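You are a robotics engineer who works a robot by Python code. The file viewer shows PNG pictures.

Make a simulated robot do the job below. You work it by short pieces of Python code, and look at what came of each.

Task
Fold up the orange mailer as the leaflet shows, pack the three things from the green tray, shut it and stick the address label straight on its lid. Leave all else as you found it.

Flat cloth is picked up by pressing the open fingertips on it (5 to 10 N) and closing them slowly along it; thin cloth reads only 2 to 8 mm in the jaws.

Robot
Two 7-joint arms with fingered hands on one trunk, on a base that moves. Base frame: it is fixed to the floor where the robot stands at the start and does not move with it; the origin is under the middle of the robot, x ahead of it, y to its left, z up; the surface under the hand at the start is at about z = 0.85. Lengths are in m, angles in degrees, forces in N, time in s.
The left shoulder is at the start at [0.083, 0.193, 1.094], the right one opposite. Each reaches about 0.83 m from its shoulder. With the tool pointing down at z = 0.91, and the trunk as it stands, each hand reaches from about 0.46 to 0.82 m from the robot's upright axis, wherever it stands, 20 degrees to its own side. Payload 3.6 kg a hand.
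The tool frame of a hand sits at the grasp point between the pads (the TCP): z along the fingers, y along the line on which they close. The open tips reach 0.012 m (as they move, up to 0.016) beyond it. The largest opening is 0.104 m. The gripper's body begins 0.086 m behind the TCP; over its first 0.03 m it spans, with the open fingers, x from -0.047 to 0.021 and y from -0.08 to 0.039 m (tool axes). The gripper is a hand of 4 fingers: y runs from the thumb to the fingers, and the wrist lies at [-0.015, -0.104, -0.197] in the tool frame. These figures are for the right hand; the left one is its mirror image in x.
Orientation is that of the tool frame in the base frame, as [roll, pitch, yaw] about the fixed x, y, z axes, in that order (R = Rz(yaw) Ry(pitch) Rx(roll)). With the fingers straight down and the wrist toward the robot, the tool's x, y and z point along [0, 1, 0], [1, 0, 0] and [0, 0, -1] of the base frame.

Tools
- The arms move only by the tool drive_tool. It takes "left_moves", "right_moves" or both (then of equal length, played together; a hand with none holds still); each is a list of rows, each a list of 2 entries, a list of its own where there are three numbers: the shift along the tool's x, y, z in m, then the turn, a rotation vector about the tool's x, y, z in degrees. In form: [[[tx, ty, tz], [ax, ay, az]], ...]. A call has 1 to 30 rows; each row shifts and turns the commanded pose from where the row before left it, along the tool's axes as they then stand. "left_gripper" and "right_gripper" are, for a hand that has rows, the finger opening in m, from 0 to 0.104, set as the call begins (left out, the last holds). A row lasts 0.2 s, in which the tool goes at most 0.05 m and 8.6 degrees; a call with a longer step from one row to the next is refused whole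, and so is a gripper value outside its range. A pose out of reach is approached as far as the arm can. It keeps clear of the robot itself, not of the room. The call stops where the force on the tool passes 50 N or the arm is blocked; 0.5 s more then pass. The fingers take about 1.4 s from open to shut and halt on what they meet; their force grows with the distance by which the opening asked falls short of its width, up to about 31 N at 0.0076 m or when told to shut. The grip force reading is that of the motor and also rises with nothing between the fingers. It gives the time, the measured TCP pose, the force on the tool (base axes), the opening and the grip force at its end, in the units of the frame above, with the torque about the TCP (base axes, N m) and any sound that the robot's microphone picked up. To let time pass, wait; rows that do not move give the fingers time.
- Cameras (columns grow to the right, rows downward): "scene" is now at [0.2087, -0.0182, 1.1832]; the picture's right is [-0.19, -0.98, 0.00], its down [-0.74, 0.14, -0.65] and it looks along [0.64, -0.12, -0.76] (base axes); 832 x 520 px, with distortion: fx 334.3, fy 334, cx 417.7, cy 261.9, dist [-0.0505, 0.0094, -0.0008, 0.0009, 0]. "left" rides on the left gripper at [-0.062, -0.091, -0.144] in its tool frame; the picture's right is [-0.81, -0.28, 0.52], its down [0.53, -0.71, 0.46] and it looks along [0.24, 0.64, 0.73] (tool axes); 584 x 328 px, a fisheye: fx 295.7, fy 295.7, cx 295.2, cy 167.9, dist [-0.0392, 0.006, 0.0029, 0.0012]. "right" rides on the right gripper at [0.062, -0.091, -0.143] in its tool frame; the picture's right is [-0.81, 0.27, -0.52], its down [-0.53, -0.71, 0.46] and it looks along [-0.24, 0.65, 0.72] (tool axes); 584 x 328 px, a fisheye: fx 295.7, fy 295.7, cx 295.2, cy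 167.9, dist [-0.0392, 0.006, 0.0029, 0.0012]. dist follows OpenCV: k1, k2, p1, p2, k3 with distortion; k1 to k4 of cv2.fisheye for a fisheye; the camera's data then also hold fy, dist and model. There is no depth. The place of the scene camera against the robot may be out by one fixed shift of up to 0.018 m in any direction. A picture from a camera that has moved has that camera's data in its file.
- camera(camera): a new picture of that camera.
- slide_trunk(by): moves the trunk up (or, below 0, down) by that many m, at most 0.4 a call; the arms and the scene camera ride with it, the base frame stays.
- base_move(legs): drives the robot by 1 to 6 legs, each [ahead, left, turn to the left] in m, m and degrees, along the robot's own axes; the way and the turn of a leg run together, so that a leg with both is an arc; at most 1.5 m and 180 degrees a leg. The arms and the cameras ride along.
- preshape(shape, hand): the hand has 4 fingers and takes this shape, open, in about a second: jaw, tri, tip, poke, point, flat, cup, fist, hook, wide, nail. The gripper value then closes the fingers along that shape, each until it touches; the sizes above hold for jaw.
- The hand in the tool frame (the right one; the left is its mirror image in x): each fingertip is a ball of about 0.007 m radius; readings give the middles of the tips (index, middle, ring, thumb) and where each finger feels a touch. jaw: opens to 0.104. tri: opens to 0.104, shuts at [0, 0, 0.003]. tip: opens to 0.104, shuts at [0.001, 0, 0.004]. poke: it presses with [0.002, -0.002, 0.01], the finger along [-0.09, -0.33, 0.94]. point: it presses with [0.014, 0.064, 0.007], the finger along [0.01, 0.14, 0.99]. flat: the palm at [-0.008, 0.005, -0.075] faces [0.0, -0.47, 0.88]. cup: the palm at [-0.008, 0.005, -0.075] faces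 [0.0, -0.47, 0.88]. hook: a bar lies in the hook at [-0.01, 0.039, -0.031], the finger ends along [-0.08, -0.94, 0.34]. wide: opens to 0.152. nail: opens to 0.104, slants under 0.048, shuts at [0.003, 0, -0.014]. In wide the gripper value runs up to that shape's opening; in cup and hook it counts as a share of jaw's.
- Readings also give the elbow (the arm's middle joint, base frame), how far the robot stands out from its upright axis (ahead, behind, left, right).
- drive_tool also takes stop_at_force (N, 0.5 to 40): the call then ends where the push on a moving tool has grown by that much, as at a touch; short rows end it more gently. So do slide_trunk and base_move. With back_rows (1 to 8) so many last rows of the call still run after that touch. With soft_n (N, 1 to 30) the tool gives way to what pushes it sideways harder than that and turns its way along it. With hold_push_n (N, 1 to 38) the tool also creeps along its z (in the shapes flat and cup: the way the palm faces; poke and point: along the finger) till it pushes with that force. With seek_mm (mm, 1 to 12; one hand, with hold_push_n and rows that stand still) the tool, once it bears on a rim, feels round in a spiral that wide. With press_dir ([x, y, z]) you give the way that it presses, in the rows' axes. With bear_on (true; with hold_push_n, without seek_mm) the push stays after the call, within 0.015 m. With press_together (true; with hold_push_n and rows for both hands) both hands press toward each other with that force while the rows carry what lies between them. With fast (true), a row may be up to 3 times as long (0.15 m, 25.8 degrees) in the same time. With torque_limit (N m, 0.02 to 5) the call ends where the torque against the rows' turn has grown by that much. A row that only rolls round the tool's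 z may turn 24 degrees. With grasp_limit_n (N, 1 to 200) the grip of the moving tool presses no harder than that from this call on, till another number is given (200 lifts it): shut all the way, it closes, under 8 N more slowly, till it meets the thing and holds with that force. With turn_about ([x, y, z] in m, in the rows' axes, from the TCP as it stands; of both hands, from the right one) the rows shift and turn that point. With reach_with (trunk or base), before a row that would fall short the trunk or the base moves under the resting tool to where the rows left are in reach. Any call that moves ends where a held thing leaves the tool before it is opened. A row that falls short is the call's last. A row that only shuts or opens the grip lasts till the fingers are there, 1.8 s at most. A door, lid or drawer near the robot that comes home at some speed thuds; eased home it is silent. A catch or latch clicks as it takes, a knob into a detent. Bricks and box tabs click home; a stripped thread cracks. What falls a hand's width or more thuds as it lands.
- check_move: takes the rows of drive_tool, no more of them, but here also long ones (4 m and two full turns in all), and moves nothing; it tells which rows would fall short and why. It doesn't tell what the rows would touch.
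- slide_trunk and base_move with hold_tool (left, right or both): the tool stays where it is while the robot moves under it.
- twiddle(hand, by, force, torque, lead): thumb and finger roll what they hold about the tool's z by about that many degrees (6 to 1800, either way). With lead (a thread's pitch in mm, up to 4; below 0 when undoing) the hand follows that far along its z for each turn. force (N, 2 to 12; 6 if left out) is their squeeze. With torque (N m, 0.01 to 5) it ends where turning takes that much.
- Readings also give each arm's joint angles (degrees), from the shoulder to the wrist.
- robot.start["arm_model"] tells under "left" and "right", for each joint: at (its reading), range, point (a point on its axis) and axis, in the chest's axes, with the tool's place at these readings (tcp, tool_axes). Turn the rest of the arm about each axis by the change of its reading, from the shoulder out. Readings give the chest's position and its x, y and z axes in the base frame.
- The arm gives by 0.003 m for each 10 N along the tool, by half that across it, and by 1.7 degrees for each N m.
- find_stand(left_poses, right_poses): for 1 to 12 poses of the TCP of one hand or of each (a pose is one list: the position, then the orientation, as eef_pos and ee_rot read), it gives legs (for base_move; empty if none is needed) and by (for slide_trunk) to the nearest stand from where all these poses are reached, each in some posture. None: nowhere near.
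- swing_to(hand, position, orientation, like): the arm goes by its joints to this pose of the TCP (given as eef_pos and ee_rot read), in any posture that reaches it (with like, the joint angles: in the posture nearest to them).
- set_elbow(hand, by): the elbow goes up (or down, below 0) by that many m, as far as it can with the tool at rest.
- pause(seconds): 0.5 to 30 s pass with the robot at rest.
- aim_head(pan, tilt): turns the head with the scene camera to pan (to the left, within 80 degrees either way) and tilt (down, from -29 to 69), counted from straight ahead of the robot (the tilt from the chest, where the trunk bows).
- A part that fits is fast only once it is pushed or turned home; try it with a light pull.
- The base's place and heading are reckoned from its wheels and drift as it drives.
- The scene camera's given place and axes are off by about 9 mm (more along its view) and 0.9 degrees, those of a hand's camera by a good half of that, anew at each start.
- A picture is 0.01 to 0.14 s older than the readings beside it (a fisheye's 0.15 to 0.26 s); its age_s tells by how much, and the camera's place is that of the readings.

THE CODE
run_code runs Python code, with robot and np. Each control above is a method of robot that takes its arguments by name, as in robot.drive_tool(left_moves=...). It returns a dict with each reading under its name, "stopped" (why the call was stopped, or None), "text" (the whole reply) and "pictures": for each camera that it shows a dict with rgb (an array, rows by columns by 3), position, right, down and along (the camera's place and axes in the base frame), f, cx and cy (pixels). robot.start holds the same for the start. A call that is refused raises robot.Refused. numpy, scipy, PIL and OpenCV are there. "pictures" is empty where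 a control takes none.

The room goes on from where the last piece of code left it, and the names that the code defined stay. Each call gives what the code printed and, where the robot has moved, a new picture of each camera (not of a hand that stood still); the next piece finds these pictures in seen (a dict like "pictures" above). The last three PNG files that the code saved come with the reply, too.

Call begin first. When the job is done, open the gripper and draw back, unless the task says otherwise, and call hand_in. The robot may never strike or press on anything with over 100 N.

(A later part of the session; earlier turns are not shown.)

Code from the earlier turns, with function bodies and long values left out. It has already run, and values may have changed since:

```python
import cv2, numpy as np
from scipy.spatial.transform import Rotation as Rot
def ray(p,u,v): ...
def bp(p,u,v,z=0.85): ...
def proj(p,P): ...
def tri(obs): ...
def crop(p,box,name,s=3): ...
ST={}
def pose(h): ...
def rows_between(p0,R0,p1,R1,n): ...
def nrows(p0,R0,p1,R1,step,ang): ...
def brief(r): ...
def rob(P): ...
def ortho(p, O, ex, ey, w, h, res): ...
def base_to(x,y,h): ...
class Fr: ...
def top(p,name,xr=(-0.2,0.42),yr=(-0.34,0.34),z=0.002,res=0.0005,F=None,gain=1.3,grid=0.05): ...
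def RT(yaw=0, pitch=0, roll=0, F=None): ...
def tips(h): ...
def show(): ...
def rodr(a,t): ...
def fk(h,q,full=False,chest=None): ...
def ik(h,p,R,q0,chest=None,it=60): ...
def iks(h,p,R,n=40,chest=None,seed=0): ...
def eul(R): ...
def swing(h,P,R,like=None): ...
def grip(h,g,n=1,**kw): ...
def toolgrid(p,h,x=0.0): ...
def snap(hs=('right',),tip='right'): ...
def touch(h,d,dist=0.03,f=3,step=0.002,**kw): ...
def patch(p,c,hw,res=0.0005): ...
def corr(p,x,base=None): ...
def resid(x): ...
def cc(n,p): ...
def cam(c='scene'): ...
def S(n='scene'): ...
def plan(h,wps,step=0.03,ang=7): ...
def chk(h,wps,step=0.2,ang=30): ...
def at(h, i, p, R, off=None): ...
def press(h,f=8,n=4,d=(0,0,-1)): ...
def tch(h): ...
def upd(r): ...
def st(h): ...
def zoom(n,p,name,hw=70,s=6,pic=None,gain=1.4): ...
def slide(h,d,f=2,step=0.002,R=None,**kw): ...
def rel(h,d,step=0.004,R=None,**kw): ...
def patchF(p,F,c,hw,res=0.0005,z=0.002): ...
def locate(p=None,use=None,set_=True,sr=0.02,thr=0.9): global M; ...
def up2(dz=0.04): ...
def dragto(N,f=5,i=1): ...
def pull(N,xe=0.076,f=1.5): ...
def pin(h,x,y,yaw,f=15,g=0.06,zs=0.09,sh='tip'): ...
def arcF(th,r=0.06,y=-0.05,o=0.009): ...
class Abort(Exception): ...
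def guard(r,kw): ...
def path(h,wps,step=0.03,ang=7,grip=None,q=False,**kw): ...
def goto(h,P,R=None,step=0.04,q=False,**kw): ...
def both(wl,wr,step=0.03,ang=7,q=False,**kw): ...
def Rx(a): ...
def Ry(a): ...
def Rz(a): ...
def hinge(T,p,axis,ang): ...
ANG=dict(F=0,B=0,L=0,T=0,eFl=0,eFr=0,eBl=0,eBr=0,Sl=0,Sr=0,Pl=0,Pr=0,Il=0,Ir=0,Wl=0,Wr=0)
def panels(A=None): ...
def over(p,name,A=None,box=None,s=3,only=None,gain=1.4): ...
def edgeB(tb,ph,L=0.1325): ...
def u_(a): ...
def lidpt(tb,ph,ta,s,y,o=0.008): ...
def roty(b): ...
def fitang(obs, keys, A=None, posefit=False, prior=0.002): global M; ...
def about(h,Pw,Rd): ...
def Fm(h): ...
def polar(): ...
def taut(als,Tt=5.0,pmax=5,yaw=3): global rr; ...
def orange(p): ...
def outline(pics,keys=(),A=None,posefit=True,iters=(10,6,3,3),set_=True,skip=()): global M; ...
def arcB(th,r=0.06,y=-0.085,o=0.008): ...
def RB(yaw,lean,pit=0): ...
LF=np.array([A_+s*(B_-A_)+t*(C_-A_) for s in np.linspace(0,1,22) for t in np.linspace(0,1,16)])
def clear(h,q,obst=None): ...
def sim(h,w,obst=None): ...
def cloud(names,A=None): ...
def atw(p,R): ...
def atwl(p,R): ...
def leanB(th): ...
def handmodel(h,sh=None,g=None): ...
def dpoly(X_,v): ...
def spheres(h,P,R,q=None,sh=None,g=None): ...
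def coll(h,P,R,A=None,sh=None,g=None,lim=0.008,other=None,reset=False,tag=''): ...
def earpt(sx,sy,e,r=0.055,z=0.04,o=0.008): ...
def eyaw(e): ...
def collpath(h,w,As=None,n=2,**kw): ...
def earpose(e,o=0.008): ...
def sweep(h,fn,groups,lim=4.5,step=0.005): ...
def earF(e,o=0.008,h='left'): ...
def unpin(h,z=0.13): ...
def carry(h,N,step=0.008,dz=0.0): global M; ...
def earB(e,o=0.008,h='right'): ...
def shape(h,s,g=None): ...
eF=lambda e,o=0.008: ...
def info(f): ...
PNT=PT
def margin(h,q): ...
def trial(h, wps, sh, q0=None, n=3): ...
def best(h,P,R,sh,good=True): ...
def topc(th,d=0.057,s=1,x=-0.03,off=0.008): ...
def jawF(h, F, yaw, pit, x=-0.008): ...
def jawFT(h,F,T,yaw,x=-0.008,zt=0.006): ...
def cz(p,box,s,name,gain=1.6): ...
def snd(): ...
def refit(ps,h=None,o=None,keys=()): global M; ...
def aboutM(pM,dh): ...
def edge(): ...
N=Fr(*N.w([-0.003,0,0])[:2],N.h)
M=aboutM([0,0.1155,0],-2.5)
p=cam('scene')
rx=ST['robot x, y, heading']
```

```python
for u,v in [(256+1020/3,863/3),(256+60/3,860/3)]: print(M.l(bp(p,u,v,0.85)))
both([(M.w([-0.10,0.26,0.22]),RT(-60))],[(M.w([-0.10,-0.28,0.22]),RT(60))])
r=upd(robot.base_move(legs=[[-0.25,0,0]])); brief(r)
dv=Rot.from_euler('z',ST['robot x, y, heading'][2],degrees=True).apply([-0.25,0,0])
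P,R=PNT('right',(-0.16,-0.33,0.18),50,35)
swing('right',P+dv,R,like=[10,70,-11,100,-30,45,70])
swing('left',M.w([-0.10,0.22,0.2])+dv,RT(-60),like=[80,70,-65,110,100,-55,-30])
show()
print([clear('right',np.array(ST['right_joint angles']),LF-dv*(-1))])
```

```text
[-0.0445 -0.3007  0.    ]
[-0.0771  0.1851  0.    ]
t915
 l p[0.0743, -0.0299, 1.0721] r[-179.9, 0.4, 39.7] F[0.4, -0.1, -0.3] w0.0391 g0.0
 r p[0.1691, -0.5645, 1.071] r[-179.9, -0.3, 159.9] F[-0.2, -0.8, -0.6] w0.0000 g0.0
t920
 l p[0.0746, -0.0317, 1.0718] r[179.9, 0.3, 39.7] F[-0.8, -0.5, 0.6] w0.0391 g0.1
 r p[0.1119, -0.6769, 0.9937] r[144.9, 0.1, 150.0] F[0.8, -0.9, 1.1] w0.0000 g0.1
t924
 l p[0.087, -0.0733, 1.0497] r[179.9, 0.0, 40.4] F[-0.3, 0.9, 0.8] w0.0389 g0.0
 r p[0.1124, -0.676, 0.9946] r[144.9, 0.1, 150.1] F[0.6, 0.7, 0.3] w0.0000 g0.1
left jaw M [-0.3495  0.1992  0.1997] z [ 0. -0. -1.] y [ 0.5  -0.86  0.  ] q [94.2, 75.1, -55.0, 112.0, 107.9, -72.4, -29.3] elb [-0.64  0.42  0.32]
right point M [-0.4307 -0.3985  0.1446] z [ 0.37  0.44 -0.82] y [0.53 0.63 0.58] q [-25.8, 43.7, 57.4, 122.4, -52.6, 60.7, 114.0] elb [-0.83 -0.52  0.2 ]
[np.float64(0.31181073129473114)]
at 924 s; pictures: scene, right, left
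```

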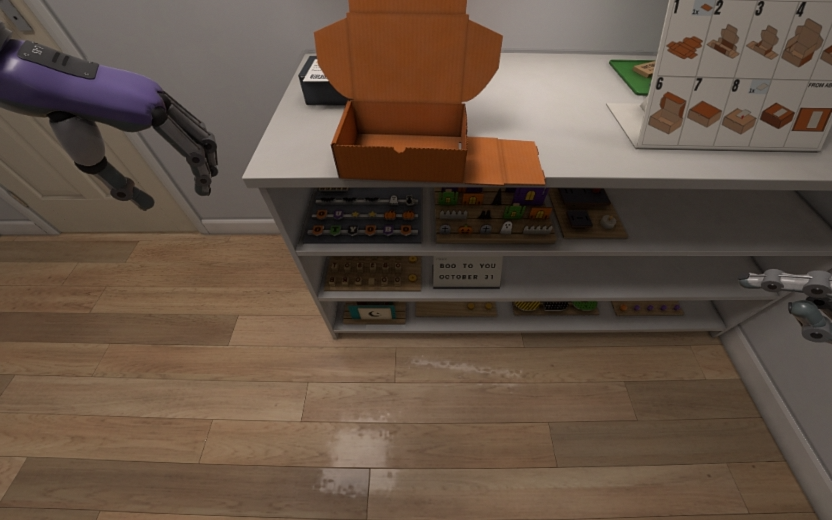

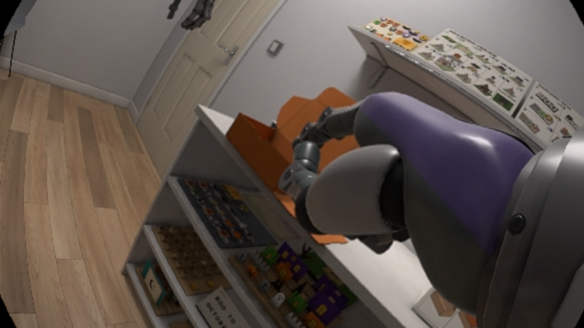

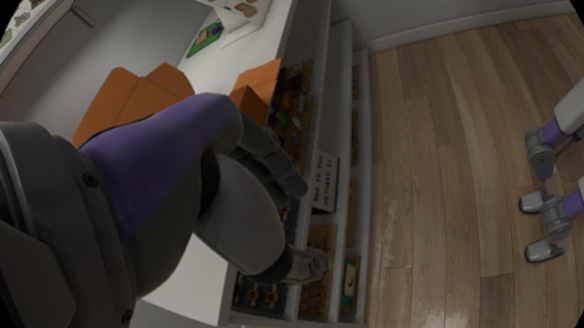

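```python
r=upd(robot.base_move(legs=[[0.25,0.025,0]])); brief(r)
p=cam('scene'); refit([p]); over(p,'o.png')
print('table edge',[M.l(bp(p,u,v,0.85)) for u,v in [(620,287),(270,287)]])
path('left',[(M.w([-0.02,0.08,0.15]),RT(-60))])
pin('left',0.0,0.04,-60,f=26); press('left',26); st('left')
WRr=[((-0.12,-0.32,0.05),50,38),((-0.105,-0.305,-0.03),50,42),((-0.059,-0.252,-0.032),50,42),((-0.056,-0.246,0.014),50,42),((-0.045,-0.238,0.034),58,42),((-0.038,-0.222,0.058),66,42),((-0.034,-0.2,0.08),70,42),((-0.03,-0.15,0.12),74,42),(topc(30,s=-1),75,40),(topc(90,s=-1),75,15),(topc(120,s=-1),75,-4)]
sim('right',[PNT('right',*w) for w in WRr])
chk('right',[PNT('right',*w) for w in WRr])
```

```text
t927
 l p[0.3304, 0.0168, 1.0504] r[-180.0, 0.0, 40.3] F[0.8, 0.0, -1.5] w0.0389 g0.0
 r p[0.3546, -0.589, 0.9952] r[144.9, 0.1, 150.1] F[-0.1, -0.2, -0.5] w0.0000 g0.0
{} pose [0.2 5.5 0.1] n [238] med 0.42
{} pose [-0.1  0.  -0. ] n [243] med 0.45
{} pose [ 0.1 -0.  -0. ] n [239] med 0.43
[ 0.4654 -0.2024  0.85  ] 10.23
box (269, 0, 623, 324) scale 3
table edge [array([-0.0477, -0.3148,  0.    ]), array([-0.0821,  0.2117,  0.    ])]
left tips [[0.0187, 0.0067, 0.0111], [-0.0189, 0.0721, 0.0128]] touch [[0.0181, 0.0027, 0.0036], None, None, [-0.0246, 0.0742, 0.0042]] F [-1.4  0.9 18.2] w 0.0586 g 0.1 |  []
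left tips [[0.0183, 0.0076, 0.0128], [-0.0189, 0.0722, 0.0128]] touch [[0.0166, 0.0039, 0.0044], None, None, [-0.0244, 0.074, 0.0031]] F [-1.7  1.2 25.7] w 0.058 g 2.1 |  []
(np.float64(0.225), np.float64(0.0), [-10.0, 42.0, 31.0, 100.0, -54.0, 60.0, 92.0])
(np.float64(0.206), np.float64(0.0), [3.0, 35.0, 20.0, 83.0, -54.0, 65.0, 77.0])
(np.float64(0.193), np.float64(0.0), [10.0, 33.0, 12.0, 85.0, -59.0, 57.0, 82.0])
(np.float64(0.193), np.float64(0.0), [7.0, 37.0, 13.0, 95.0, -60.0, 53.0, 90.0])
(np.float64(0.171), np.float64(0.0), [16.0, 41.0, 9.0, 90.0, -58.0, 60.0, 92.0])
(np.float64(0.15), np.float64(0.0), [25.0, 44.0, 3.0, 86.0, -58.0, 67.0, 93.0])
(np.float64(0.146), np.float64(0.0), [30.0, 44.0, -0.0, 88.0, -59.0, 68.0, 97.0])
(np.float64(0.148), np.float64(0.0), [36.0, 44.0, -6.0, 94.0, -61.0, 66.0, 106.0])
(np.float64(0.169), np.float64(0.0), [41.0, 43.0, -12.0, 100.0, -68.0, 60.0, 114.0])
(np.float64(0.209), np.float64(0.0), [57.0, 46.0, -31.0, 107.0, -93.0, 65.0, 142.0])
(np.float64(0.255), np.float64(0.0), [70.0, 42.0, -42.0, 105.0, -105.0, 80.0, 154.0])
every row is in reach
right fingertips at the last pose, as now bent (base frame): [[0.449, -0.273, 0.905], [0.468, -0.341, 0.967], [0.483, -0.342, 0.973], [0.444, -0.302, 0.935]]
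at 937 s; pictures: scene, right, left, o.png
```

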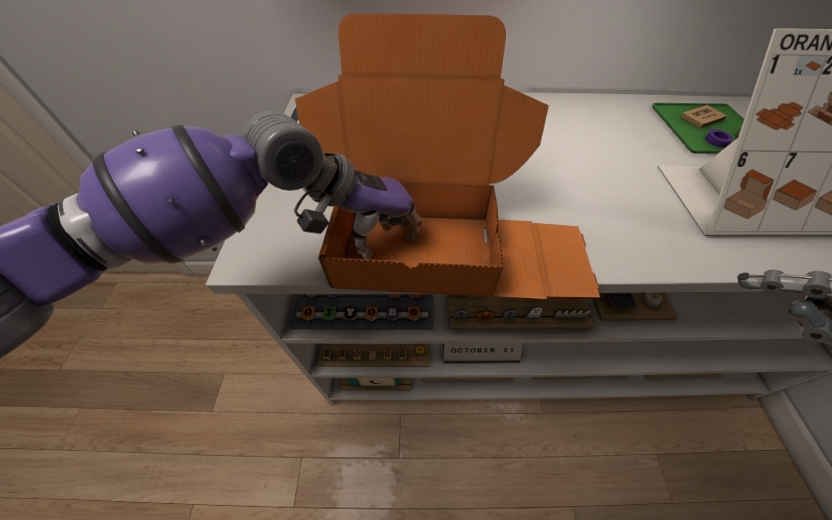

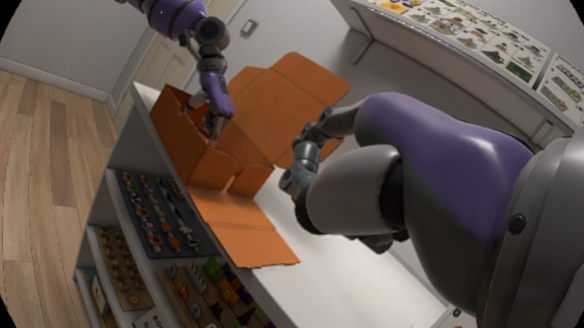

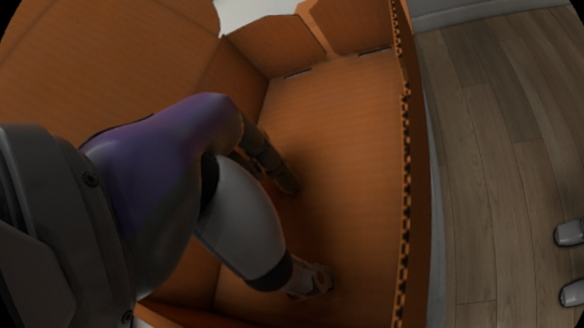

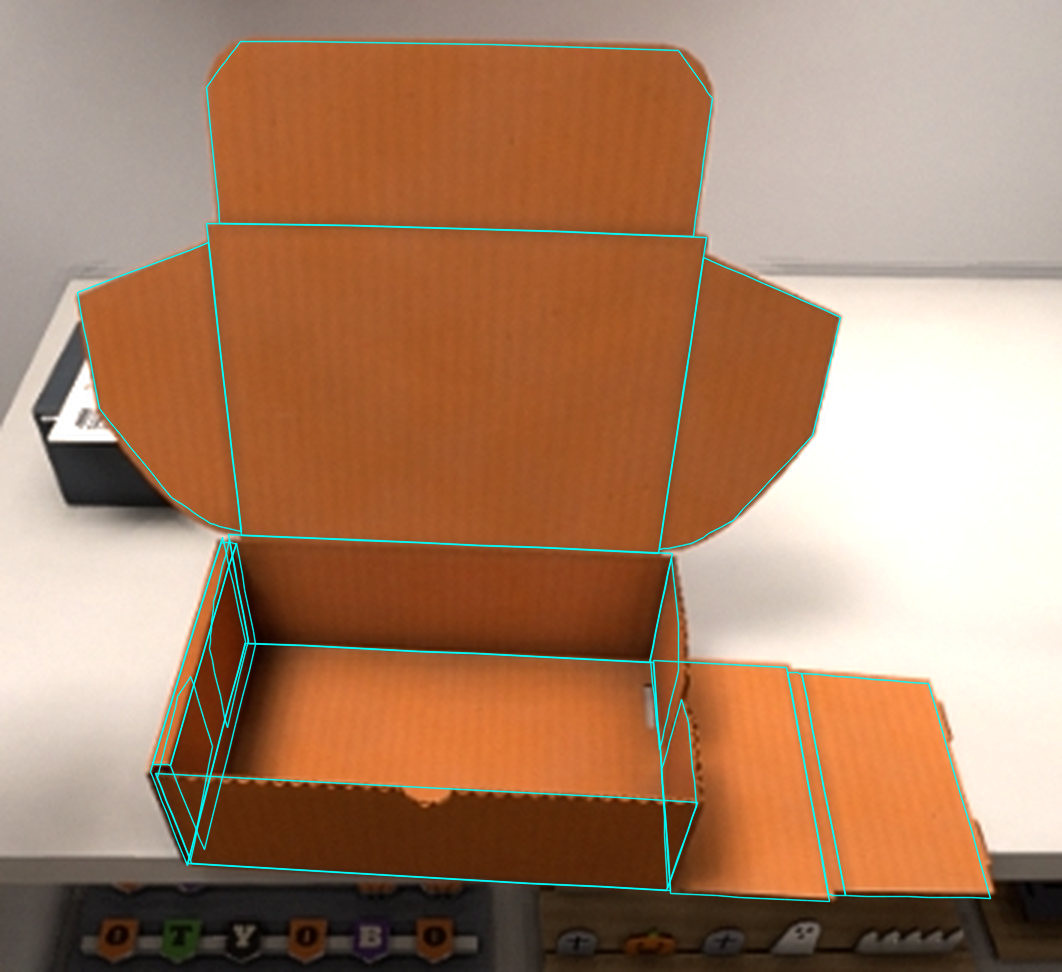

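```python
path('right',[PNT('right',(-0.13,-0.31,0.05),50,38),PNT('right',(-0.11,-0.295,-0.026),50,42)],step=0.03)
path('right',[PNT('right',(-0.061,-0.246,-0.028),50,42)],step=0.006); st('right')
path('right',[PNT('right',(-0.060,-0.246,-0.008),50,42)],step=0.004); st('right')
path('right',[PNT('right',(-0.058,-0.244,0.012),50,42)],step=0.004); st('right'); st('left')
```

```text
right tips [[-0.0595, -0.2445, -0.0264], [-0.0883, -0.273, -0.0272]] touch [None, None, None, None] F [0.  0.8 0.3] w 0.0 g 0.0 |  []
right tips [[-0.0612, -0.2453, -0.0074], [-0.0895, -0.2745, -0.0093]] touch [None, None, None, None] F [0.4 0.4 0.3] w 0.0 g 0.0 |  []
right tips [[-0.0584, -0.2465, 0.0128], [-0.0871, -0.2754, 0.011]] touch [[-0.0697, -0.2613, 0.0363], None, None, None] F [-0.8  0.1 -0.5] w 0.0 g 0.0 |  []
left tips [[0.0184, 0.0074, 0.0115], [-0.0189, 0.0725, 0.0122]] touch [[0.0172, 0.0044, 0.0047], None, None, [-0.0241, 0.0744, 0.0035]] F [-2.4  1.  25.6] w 0.0577 g 0.4 |  []
at 946 s; pictures: scene, right
```

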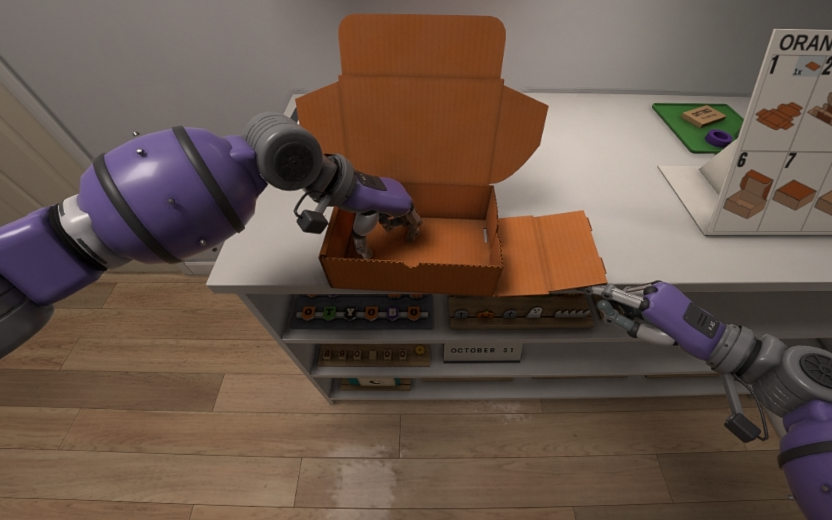

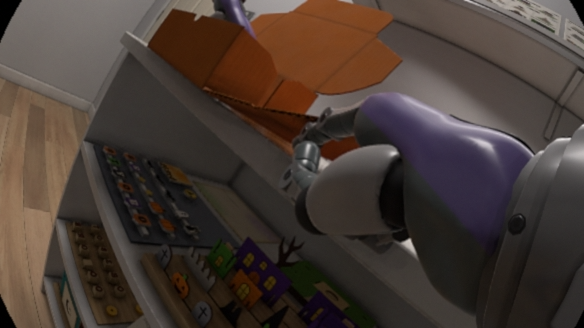

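```python
for w in [((-0.045,-0.238,0.034),58,42),((-0.038,-0.222,0.058),66,42),((-0.034,-0.2,0.08),70,42),((-0.032,-0.175,0.098),72,42),((-0.03,-0.15,0.12),74,42),(topc(0,s=-1),75,42),(topc(15,s=-1),75,42),(topc(30,s=-1),75,40),(topc(45,s=-1),75,36),(topc(60,s=-1),75,32),(topc(75,s=-1),75,25)]:
    path('right',[PNT('right',*w)],step=0.006,ang=3); st('right')
    if np.linalg.norm(Fm('right'))>6: break
st('left')
p=cam('left'); cz(p,(150,0,450,160),4,'c.png',1.8)
```

```text
right tips [[-0.0442, -0.2383, 0.0354], [-0.0683, -0.2711, 0.0337]] touch [[-0.0609, -0.2618, 0.0638], None, None, None] F [-0.5  0.5 -0.8] w 0.0 g 0.2 |  []
right tips [[-0.0382, -0.2231, 0.0576], [-0.0585, -0.259, 0.0565]] touch [[-0.0431, -0.2287, 0.074], None, None, None] F [-0.5 -0.2 -0.8] w 0.0961 g 0.1 |  []
right tips [[-0.0324, -0.2, 0.0827], [-0.0497, -0.2375, 0.0784]] touch [[-0.0342, -0.1911, 0.0813], None, None, None] F [-0.8 -1.4 -1.6] w 0.0 g 0.1 |  []
right tips [[-0.0306, -0.1783, 0.0984], [-0.0459, -0.2155, 0.0975]] touch [[-0.0312, -0.1694, 0.0994], None, None, None] F [ 0.7 -0.3 -0.8] w 0.0 g 0.2 |  []
right tips [[-0.0308, -0.1506, 0.1195], [-0.0449, -0.1887, 0.117]] touch [[-0.0333, -0.1407, 0.1192], None, None, None] F [ 0.5  0.7 -0.3] w 0.0961 g 0.0 |  []
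right tips [[-0.029, -0.1292, 0.1365], [-0.0425, -0.1676, 0.134]] touch [[-0.032, -0.1204, 0.1362], None, None, None] F [ 0.3 -0.9 -0.7] w 0.0 g 0.0 |  []
right tips [[-0.0302, -0.1124, 0.1347], [-0.0437, -0.1505, 0.1336]] touch [[-0.032, -0.1043, 0.1347], None, None, None] F [ 0.6 -0.9 -0.4] w 0.0959 g 0.0 |  []
right tips [[-0.0308, -0.0974, 0.1344], [-0.045, -0.1376, 0.1321]] touch [[-0.0332, -0.0889, 0.1348], None, None, None] F [ 0.7 -2.1  0.2] w 0.0 g 0.0 |  []
right tips [[-0.0291, -0.0852, 0.1253], [-0.042, -0.1234, 0.1274]] touch [[-0.0311, -0.0762, 0.1244], None, None, None] F [ 0.3 -0.8  0.8] w 0.0 g 0.1 |  []
right tips [[-0.0301, -0.0748, 0.1132], [-0.0447, -0.1125, 0.1191]] touch [[-0.0306, -0.0705, 0.1094], None, None, None] F [ 0.  -0.4  2. ] w 0.0962 g 0.0 |  []
right tips [[-0.0287, -0.0694, 0.1002], [-0.0405, -0.1061, 0.1114]] touch [[-0.0282, -0.0682, 0.0956], None, None, None] F [-1.6  0.8  3. ] w 0.0962 g 0.0 |  []
left tips [[0.0184, 0.0074, 0.0114], [-0.0189, 0.0725, 0.0121]] touch [[0.0178, 0.0042, 0.0044], None, None, [-0.0237, 0.0743, 0.0038]] F [-1.8  0.1 25.9] w 0.0575 g 0.9 |  []
at 960 s; pictures: scene, right, c.png
```

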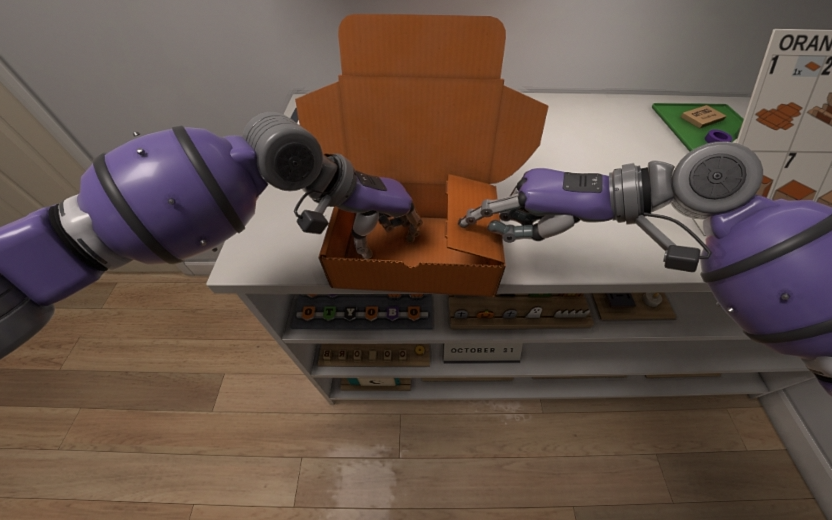

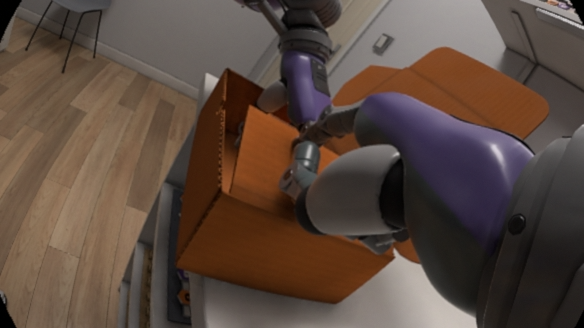

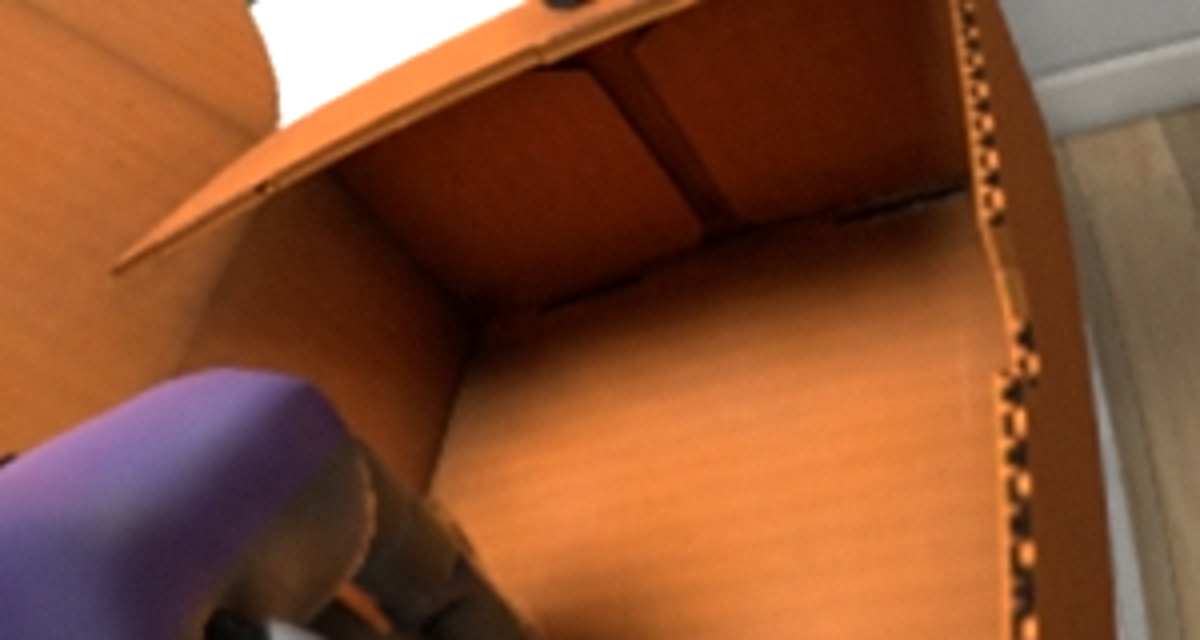

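```python
ok=True
for w in [(topc(90,s=-1),75,15),(topc(100,s=-1),75,7),(topc(110,s=-1),75,0),(topc(120,d=0.06,s=-1),75,-4)]:
    path('right',[PNT('right',*w)],step=0.004,ang=3); st('right')
    if np.linalg.norm(Fm('right'))>6: ok=False; break
if ok:
    path('right',[PNT('right',topc(100,s=-1),75,3),PNT('right',topc(80,s=-1),75,15),PNT('right',topc(55,s=-1),75,20),PNT('right',(-0.03,-0.11,0.135),75,22),PNT('right',(-0.03,-0.15,0.15),75,25),PNT('right',(-0.03,-0.18,0.17),75,25)],step=0.008,ang=4); st('right')
    shape('right','jaw',0.085)
    ANG.update(Sr=66,Pr=62,Ir=12)
    wr=[jawF('right',(-0.14,0.15),88,25),jawF('right',(-0.115,0.125),88,25),jawF('right',(-0.085,0.112),88,27),jawF('right',(-0.069,0.095),88,29),jawF('right',(-0.064,0.08),88,30)]
    sim('right',wr); chk('right',wr)
```

```text
right tips [[-0.0286, -0.0629, 0.0856], [-0.0421, -0.0967, 0.1043]] touch [[-0.0289, -0.0633, 0.0804], None, None, None] F [ 1.1 -1.2  2. ] w 0.0962 g 0.1 |  []
right tips [[-0.03, -0.06, 0.0774], [-0.042, -0.0939, 0.0996]] touch [[-0.0296, -0.0615, 0.073], None, None, None] F [ 0.6 -0.3  1.8] w 0.0 g 0.0 |  []
right tips [[-0.0292, -0.0636, 0.066], [-0.041, -0.0931, 0.0926]] touch [[-0.03, -0.0652, 0.061], None, None, None] F [-0.2  0.4  1.2] w 0.0 g 0.1 |  []
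right tips [[-0.0272, -0.0631, 0.0553], [-0.0381, -0.0891, 0.0838]] touch [[-0.027, -0.065, 0.0501], None, None, None] F [-0.8 -0.8  1.6] w 0.096 g 0.1 |  []
right tips [[-0.0322, -0.1838, 0.1705], [-0.0457, -0.2205, 0.1813]] touch [None, None, None, None] F [ 0.4 -0.4  0.2] w 0.096 g 0.1 |  []
(np.float64(0.175), np.float64(0.0), [64.0, 46.0, -23.0, 89.0, -70.0, 82.0, 118.0])
(np.float64(0.176), np.float64(0.0), [62.0, 43.0, -25.0, 89.0, -73.0, 78.0, 117.0])
(np.float64(0.186), np.float64(0.0), [61.0, 40.0, -26.0, 90.0, -74.0, 75.0, 117.0])
(np.float64(0.197), np.float64(0.0), [59.0, 37.0, -26.0, 88.0, -75.0, 73.0, 114.0])
(np.float64(0.198), np.float64(0.0), [58.0, 36.0, -27.0, 86.0, -75.0, 72.0, 112.0])
every row is in reach
right fingertips at the last pose, as now bent (base frame): [[0.464, -0.267, 0.929], [0.48, -0.264, 0.929], [0.497, -0.262, 0.932], [0.482, -0.35, 0.881]]
at 973 s; pictures: scene, right
```

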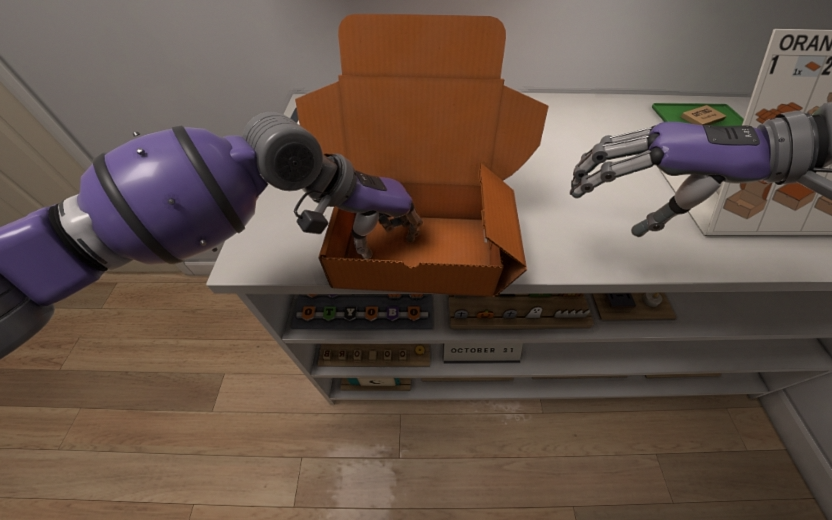

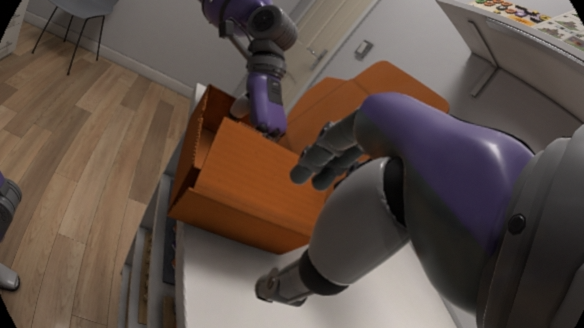

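```python
path('right',wr[:1],step=0.015,ang=4)
for w in wr[1:]:
    path('right',[w],step=0.005,ang=3); st('right')
steps=[((0.064,0.078),(0.139,0.036)),((0.064,0.069),(0.130,0.036)),((0.066,0.057),(0.128,0.034)),((0.072,0.045),(0.128,0.031)),((0.079,0.035),(0.128,0.027)),((0.086,0.027),(0.128,0.023)),((0.091,0.021),(0.128,0.019))]
for F_,T_ in steps:
    w,g=jawFT('right',(-F_[0],F_[1]),(-T_[0],T_[1]),88.5)
    path('right',[w,w],step=0.004,ang=3,grip=float(g),grasp_limit_n=200); st('right')
    if np.linalg.norm(Fm('right'))>12: break
p=cam('left'); cz(p,(150,0,450,160),4,'c.png',1.8)
```

```text
right tips [[-0.0141, -0.1155, 0.1242], [-0.0106, -0.2058, 0.0837]] touch [None, None, None, None] F [-0.2  0.   0.7] w 0.0857 g 0.1 |  []
right tips [[-0.0132, -0.0849, 0.1112], [-0.0098, -0.1737, 0.0674]] touch [None, [0.0003, -0.0794, 0.1047], None, None] F [-0.5 -0.4  0.6] w 0.0857 g 0.1 |  []
right tips [[-0.015, -0.0683, 0.0943], [-0.0123, -0.1557, 0.0477]] touch [None, [-0.0015, -0.063, 0.0883], None, None] F [ 0.1 -0.   0.1] w 0.0857 g 0.0 |  []
right tips [[-0.0134, -0.0625, 0.0818], [-0.0095, -0.1496, 0.0323]] touch [None, [0.0041, -0.063, 0.0754], None, None] F [-0.  -0.1 -0.3] w 0.0856 g 0.1 |  []
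right tips [[-0.0133, -0.0665, 0.0795], [-0.0099, -0.1368, 0.0414]] touch [[-0.0138, -0.0673, 0.0738], None, None, None] F [1.3 0.3 1.2] w 0.0706 g 0.1 |  []
right tips [[-0.0133, -0.0665, 0.0699], [-0.0094, -0.131, 0.04]] touch [[-0.0135, -0.0691, 0.0655], None, None, [-0.0098, -0.1244, 0.04]] F [-0.7 -1.9 -0.4] w 0.0566 g 4.7 |  []
right tips [[-0.0123, -0.0679, 0.0596], [-0.0098, -0.1283, 0.0377]] touch [[-0.0129, -0.0704, 0.0538], None, None, [-0.0102, -0.123, 0.0383]] F [-2.4 -5.2  4.5] w 0.0518 g 4.5 |  []
right tips [[-0.0129, -0.0697, 0.0482], [-0.0083, -0.1292, 0.0329]] touch [[-0.0131, -0.0733, 0.0445], None, [0.0205, -0.0771, 0.0453], [-0.0081, -0.1232, 0.0345]] F [-0.1 -2.3  4.6] w 0.0481 g 4.7 |  []
right tips [[-0.0123, -0.0813, 0.0377], [-0.0072, -0.1277, 0.0314]] touch [[-0.0118, -0.0849, 0.0343], None, None, [-0.0077, -0.1234, 0.0315]] F [-0.3 -6.9  5.1] w 0.0387 g 13.2 |  []
right tips [[-0.0134, -0.0942, 0.0335], [-0.0098, -0.1284, 0.0326]] touch [[-0.0146, -0.0979, 0.0326], None, None, [-0.0099, -0.1238, 0.0333]] F [  0.5 -14.1   9.1] w 0.0316 g 23.1 |  []
at 987 s; pictures: scene, right, c.png
```

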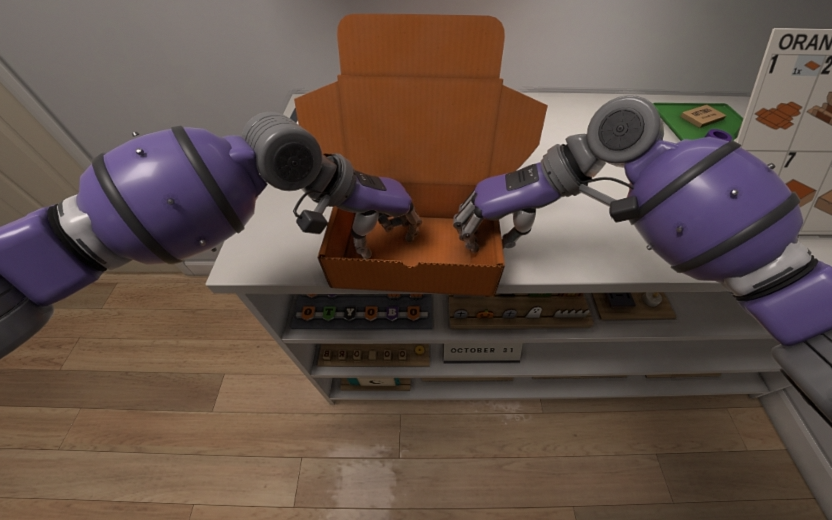

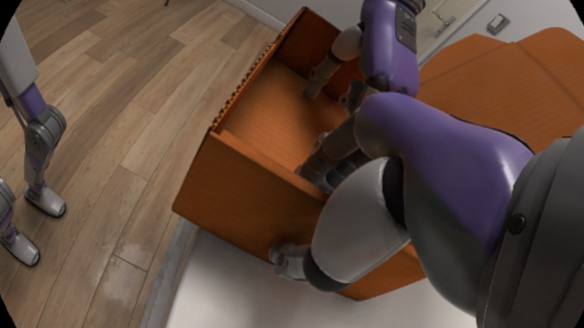

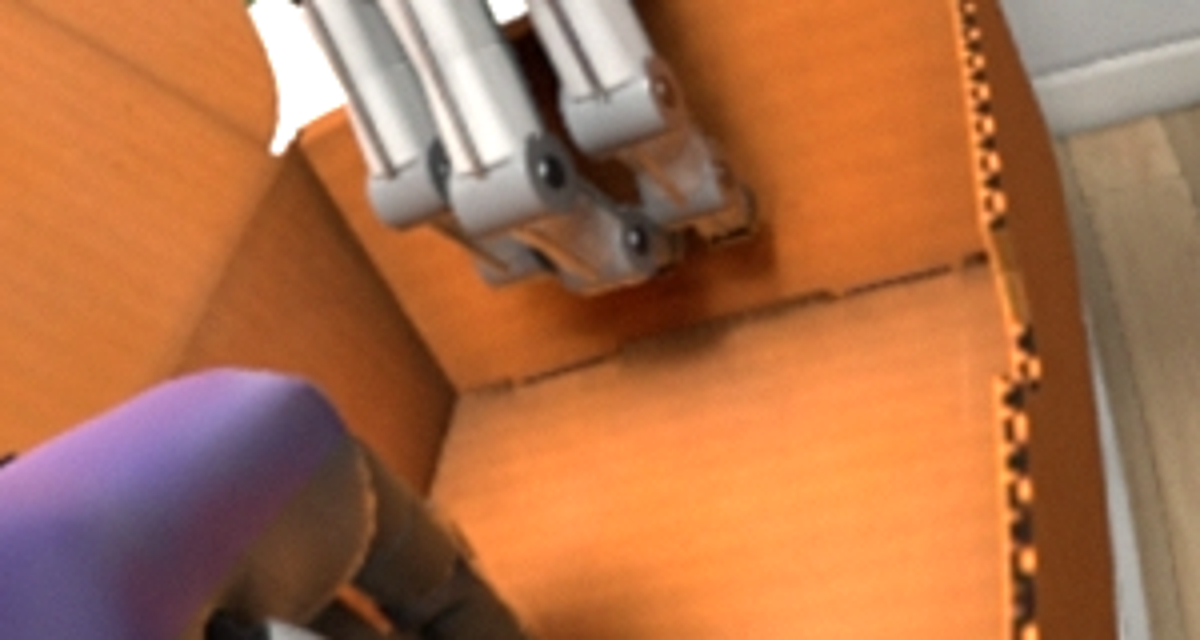

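```python
path('right',[(M.w([-0.008,-0.112,0.036]),RT(88.5,0))]*4,step=0.002,grip=0.012); st('right'); print(snd())
path('right',[(M.w([-0.008,-0.107,0.036]),RT(88.5,0))]*3,step=0.003,grip=0.033); st('right')
path('right',[(M.w([-0.008,-0.106,0.021]),RT(88.5,0))],step=0.003); st('right')
for yy,g in [(0.110,0.024),(0.1135,0.014),(0.1165,0.0)]:
    path('right',[(M.w([-0.008,-yy,0.0215]),RT(88.5,0))]*4,step=0.002,grip=g); st('right')
    if np.linalg.norm(Fm('right'))>16: break
p=cam('left'); cz(p,(150,0,450,160),4,'c.png',1.8)
```

```text
right tips [[-0.0132, -0.0945, 0.0324], [-0.008, -0.1285, 0.0325]] touch [[-0.0124, -0.0988, 0.0306], [0.0051, -0.0987, 0.0288], [0.0199, -0.0999, 0.0327], [-0.008, -0.1244, 0.032]] F [ -0.1 -11.3   6.9] w 0.0239 g 30.8 |  []
[]
right tips [[-0.0143, -0.08, 0.0299], [-0.0088, -0.13, 0.0308]] touch [None, [0.0031, -0.0847, 0.0278], [0.0187, -0.0871, 0.03], [-0.0091, -0.1236, 0.0314]] F [ 0.2 -3.   2.7] w 0.0342 g 13.0 |  []
right tips [[-0.0111, -0.0858, 0.016], [-0.0075, -0.1301, 0.0184]] touch [None, None, [0.0217, -0.0925, 0.0191], [-0.0075, -0.1235, 0.0175]] F [-0.3 -2.1  2.7] w 0.0332 g 1.4 |  []
right tips [[-0.0138, -0.0928, 0.0168], [-0.0075, -0.1293, 0.0158]] touch [None, None, None, [-0.0072, -0.1233, 0.0174]] F [ 1.9 -3.7  0.1] w 0.0261 g 3.8 |  []
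SOUND heard click, click, click, click
right tips [[-0.0144, -0.1011, 0.0192], [-0.0088, -0.1257, 0.0196]] touch [None, None, None, [-0.0084, -0.1186, 0.0208]] F [ 0.2 -4.1 -0.1] w 0.015 g 0.1 |  [('heard', 'click, click, click, click')]
right tips [[-0.0137, -0.1082, 0.0177], [-0.0085, -0.1253, 0.0196]] touch [[-0.014, -0.1115, 0.0173], [0.0035, -0.111, 0.0172], [0.0207, -0.112, 0.0216], [-0.0081, -0.1206, 0.0197]] F [-0.9  4.8  0.3] w 0.0036 g 31.2 |  []
at 996 s; pictures: scene, right, c.png
```

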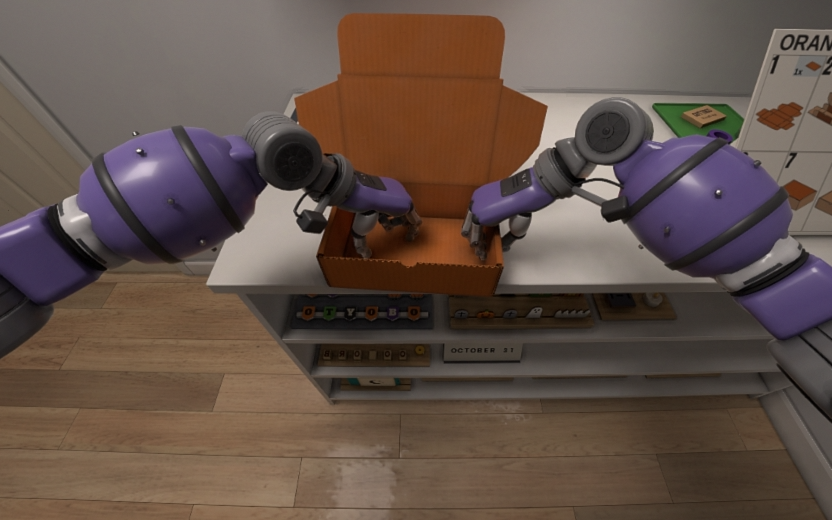

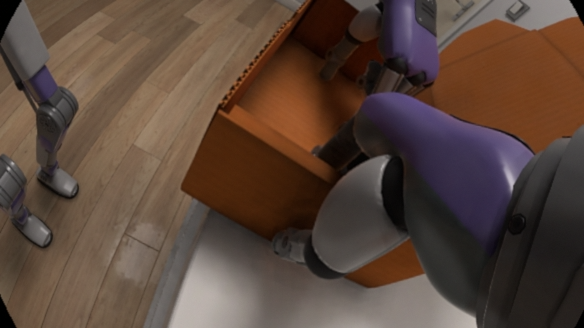

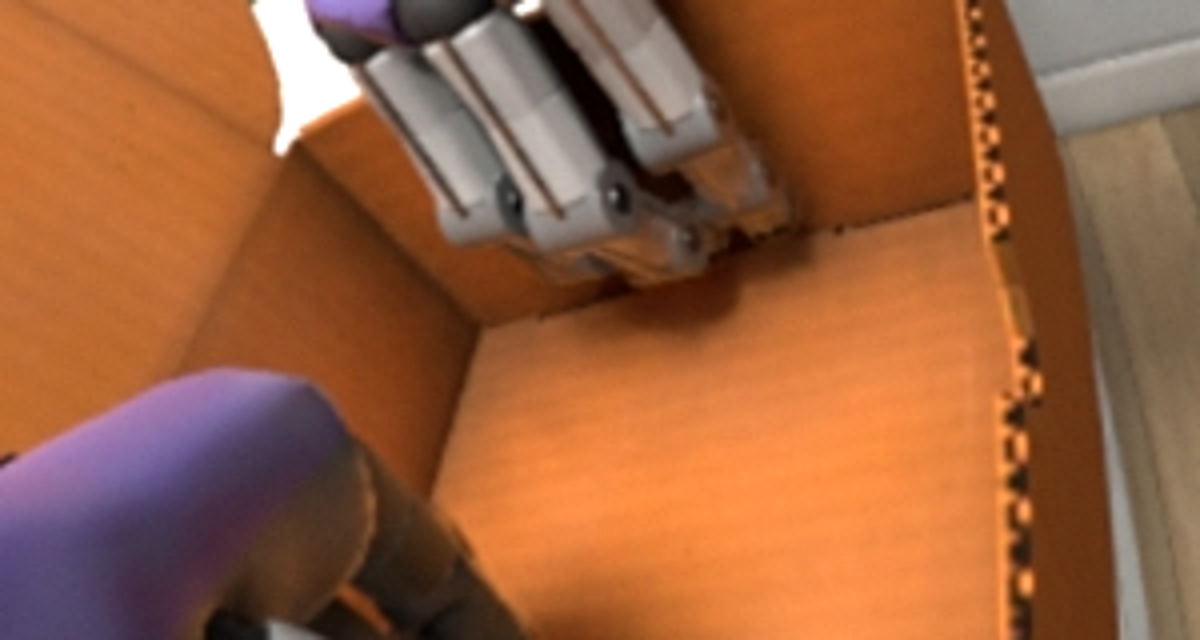

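```python
ANG.update(Sr=90,Pr=90,Ir=90)
unpin('left',0.13)
path('left',[(M.w([-0.05,0.08,0.16]),RT(-60))])
rel('right',(0.042,0,0.0),step=0.005); st('right')
grip('right',0.04,2); st('right'); print(snd())
path('right',[(M.w([0.034,-0.116,0.11]),RT(88.5)),(M.w([-0.03,-0.10,0.16]),RT(70,10))],step=0.02)
p=cam('scene'); refit([p],o=M.w([0.036,0,0]),h=M.h+3,keys=('B','L')); edge(); over(p,'o.png')
```

```text
right tips [[0.0305, -0.1092, 0.0177], [0.0344, -0.127, 0.0202]] touch [[0.0296, -0.1133, 0.0172], [0.0472, -0.1143, 0.019], [0.0622, -0.1152, 0.0213], [0.0347, -0.1224, 0.0197]] F [-2.2 -0.   3. ] w 0.0031 g 30.9 |  []
right tips [[0.0305, -0.089, 0.0167], [0.035, -0.1453, 0.0174]] touch [None, None, None, None] F [-0.3  0.3  0.6] w 0.038 g 0.1 |  []
[]
{} pose [17.2 -4.9 -7.1] n [246] med 0.52
{'B': 86.7, 'L': -11.6} pose [ 0.2  0.1 -0.1] n [235] med 0.5
{'B': 86.7, 'L': -11.6} pose [-0. -0.  0.] n [235] med 0.5
[ 0.5189 -0.1967  0.85  ] 6.05
(-0.071, -0.276, 0) inside edge by 0.0075 [-0.1638 -0.1492  0.    ]
(0, 0, 0) inside edge by 0.1165 [-0.0439  0.1093  0.    ]
(-0.0765, -0.119, 0) inside edge by 0.024 [-0.1407  0.0062  0.    ]
(-0.0765, 0.119, 0) inside edge by 0.0574 [-0.0975  0.2402  0.    ]
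box (289, 0, 576, 296) scale 3
at 1007 s; pictures: scene, right, left, o.png
```

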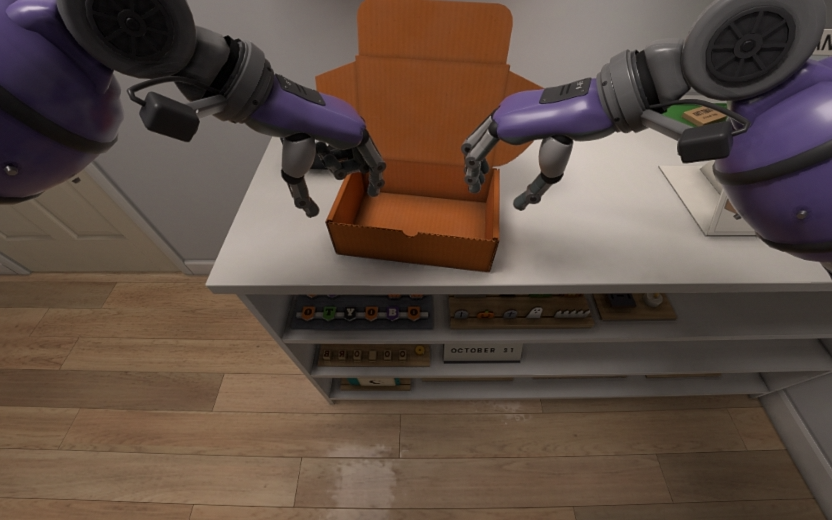

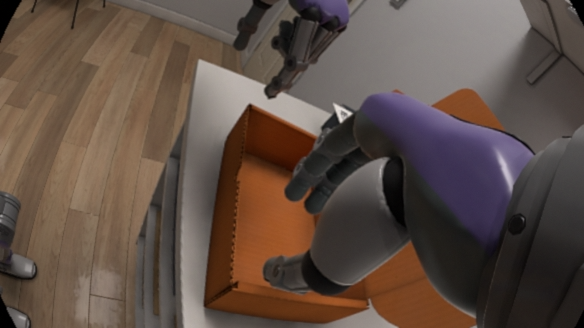

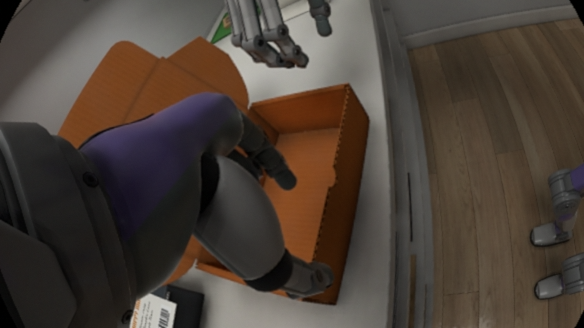

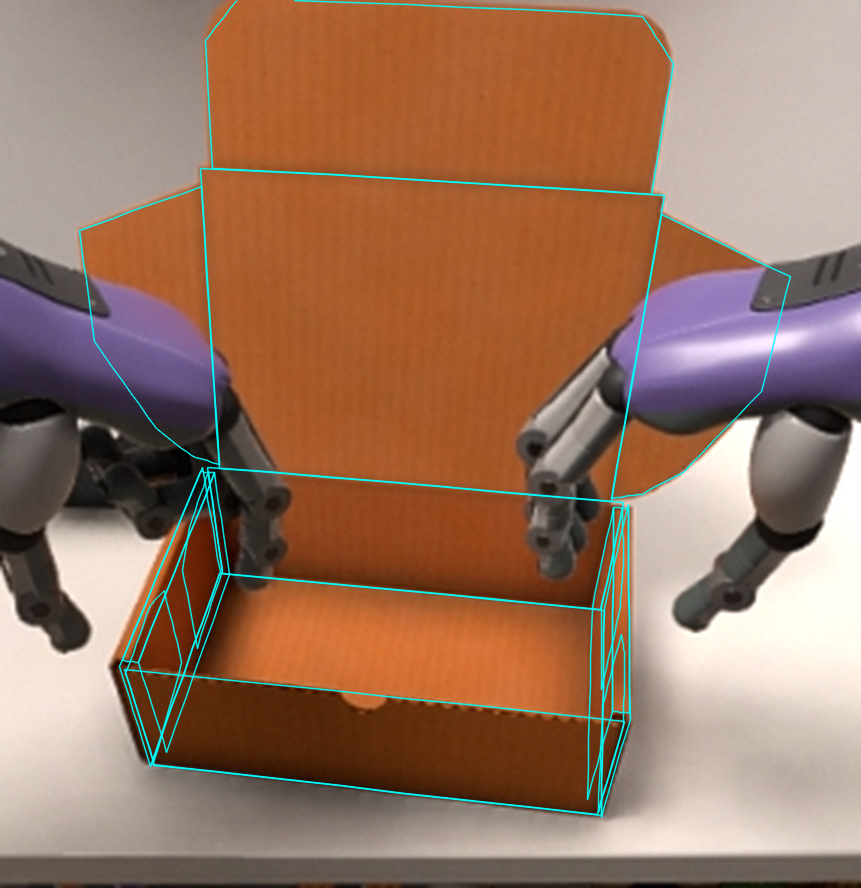

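```python
rx=ST['robot x, y, heading']; print('robot in M',M.l(np.array([rx[0],rx[1],0.85])),rx[2]-M.h)
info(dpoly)
def lidp(s,w=0,al=0,lam=15,side=1,off=0.0):
    l_=np.radians(lam); a=np.radians(al)
    H_=np.array([0.0808,0,0.0764]); e_=np.array([np.sin(l_),0,np.cos(l_)]); nf=np.array([-np.cos(l_),0,np.sin(l_)]); yv=np.array([0,side,0.])
    return H_+s*e_+w*np.sin(a)*nf+(0.11+w*np.cos(a))*yv+off*(-np.cos(a)*nf+np.sin(a)*yv)
for pit in (-20,-28,-35):
  for yaw in (0,25):
    R=RT(yaw,pit); o=np.array([-0.011,0.03,0.005])
    P=M.w([0.058,-0.02,0.009])-R.apply(o)
    for L_ in (-11.6,0):
        coll('right',P,R,dict(ANG,L=L_),sh='jaw',g=0.045,lim=0.03,reset=True,tag=f'{pit} {yaw} {L_}')
```

```text
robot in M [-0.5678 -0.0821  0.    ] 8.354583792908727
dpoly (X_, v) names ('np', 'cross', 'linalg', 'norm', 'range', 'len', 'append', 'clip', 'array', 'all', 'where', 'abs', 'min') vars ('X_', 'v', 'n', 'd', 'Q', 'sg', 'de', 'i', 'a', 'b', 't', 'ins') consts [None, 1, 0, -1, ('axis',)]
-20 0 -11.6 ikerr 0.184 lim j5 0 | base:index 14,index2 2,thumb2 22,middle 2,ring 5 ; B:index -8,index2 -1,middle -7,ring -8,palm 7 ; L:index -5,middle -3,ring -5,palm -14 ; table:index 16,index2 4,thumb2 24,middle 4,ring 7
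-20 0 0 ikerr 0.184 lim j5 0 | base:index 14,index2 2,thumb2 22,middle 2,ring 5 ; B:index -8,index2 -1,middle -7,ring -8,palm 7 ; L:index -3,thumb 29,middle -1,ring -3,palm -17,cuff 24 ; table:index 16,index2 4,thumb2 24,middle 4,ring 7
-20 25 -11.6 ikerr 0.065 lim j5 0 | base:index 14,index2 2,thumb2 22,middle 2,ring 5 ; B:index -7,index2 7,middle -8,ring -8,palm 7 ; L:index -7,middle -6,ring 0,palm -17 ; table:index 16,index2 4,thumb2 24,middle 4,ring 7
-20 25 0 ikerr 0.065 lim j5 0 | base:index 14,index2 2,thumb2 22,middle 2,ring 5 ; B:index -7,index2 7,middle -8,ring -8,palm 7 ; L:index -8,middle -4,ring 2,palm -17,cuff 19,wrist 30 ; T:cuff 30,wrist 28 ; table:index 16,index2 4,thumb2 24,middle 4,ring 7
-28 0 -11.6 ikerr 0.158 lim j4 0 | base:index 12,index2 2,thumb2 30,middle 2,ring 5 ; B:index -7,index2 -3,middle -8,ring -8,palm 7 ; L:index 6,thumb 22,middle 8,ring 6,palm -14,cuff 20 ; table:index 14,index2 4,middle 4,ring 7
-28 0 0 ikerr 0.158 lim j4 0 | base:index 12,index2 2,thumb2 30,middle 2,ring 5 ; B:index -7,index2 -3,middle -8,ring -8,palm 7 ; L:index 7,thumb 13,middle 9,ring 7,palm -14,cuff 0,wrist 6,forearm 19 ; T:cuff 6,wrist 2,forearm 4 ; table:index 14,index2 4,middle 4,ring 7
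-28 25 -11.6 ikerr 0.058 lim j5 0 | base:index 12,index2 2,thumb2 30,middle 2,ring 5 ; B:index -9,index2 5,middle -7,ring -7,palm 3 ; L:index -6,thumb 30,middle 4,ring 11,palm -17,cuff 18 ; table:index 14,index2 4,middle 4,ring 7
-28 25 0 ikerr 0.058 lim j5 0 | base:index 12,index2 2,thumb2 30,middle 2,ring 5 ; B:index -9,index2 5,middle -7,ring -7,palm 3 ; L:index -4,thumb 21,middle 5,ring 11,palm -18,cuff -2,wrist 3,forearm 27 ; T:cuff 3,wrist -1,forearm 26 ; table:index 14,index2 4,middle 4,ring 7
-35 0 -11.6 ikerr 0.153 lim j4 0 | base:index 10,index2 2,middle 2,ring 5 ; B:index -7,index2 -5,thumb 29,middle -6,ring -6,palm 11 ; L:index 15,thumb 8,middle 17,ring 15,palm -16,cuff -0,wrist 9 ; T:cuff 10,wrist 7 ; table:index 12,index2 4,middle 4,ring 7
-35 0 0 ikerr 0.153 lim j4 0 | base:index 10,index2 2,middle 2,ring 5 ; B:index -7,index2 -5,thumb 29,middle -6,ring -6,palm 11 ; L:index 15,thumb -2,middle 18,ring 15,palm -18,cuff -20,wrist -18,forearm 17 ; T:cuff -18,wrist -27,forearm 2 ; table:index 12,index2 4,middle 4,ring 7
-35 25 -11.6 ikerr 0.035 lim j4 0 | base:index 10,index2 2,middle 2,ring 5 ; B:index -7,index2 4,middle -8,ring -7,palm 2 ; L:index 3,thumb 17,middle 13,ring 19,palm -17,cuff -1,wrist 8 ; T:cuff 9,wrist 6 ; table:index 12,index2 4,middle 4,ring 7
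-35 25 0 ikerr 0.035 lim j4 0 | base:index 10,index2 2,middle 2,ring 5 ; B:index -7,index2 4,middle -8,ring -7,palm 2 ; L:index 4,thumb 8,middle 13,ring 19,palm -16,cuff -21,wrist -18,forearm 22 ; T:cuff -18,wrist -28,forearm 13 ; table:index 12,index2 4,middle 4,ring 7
at 1007 s; pictures: none, as the robot has not moved
```

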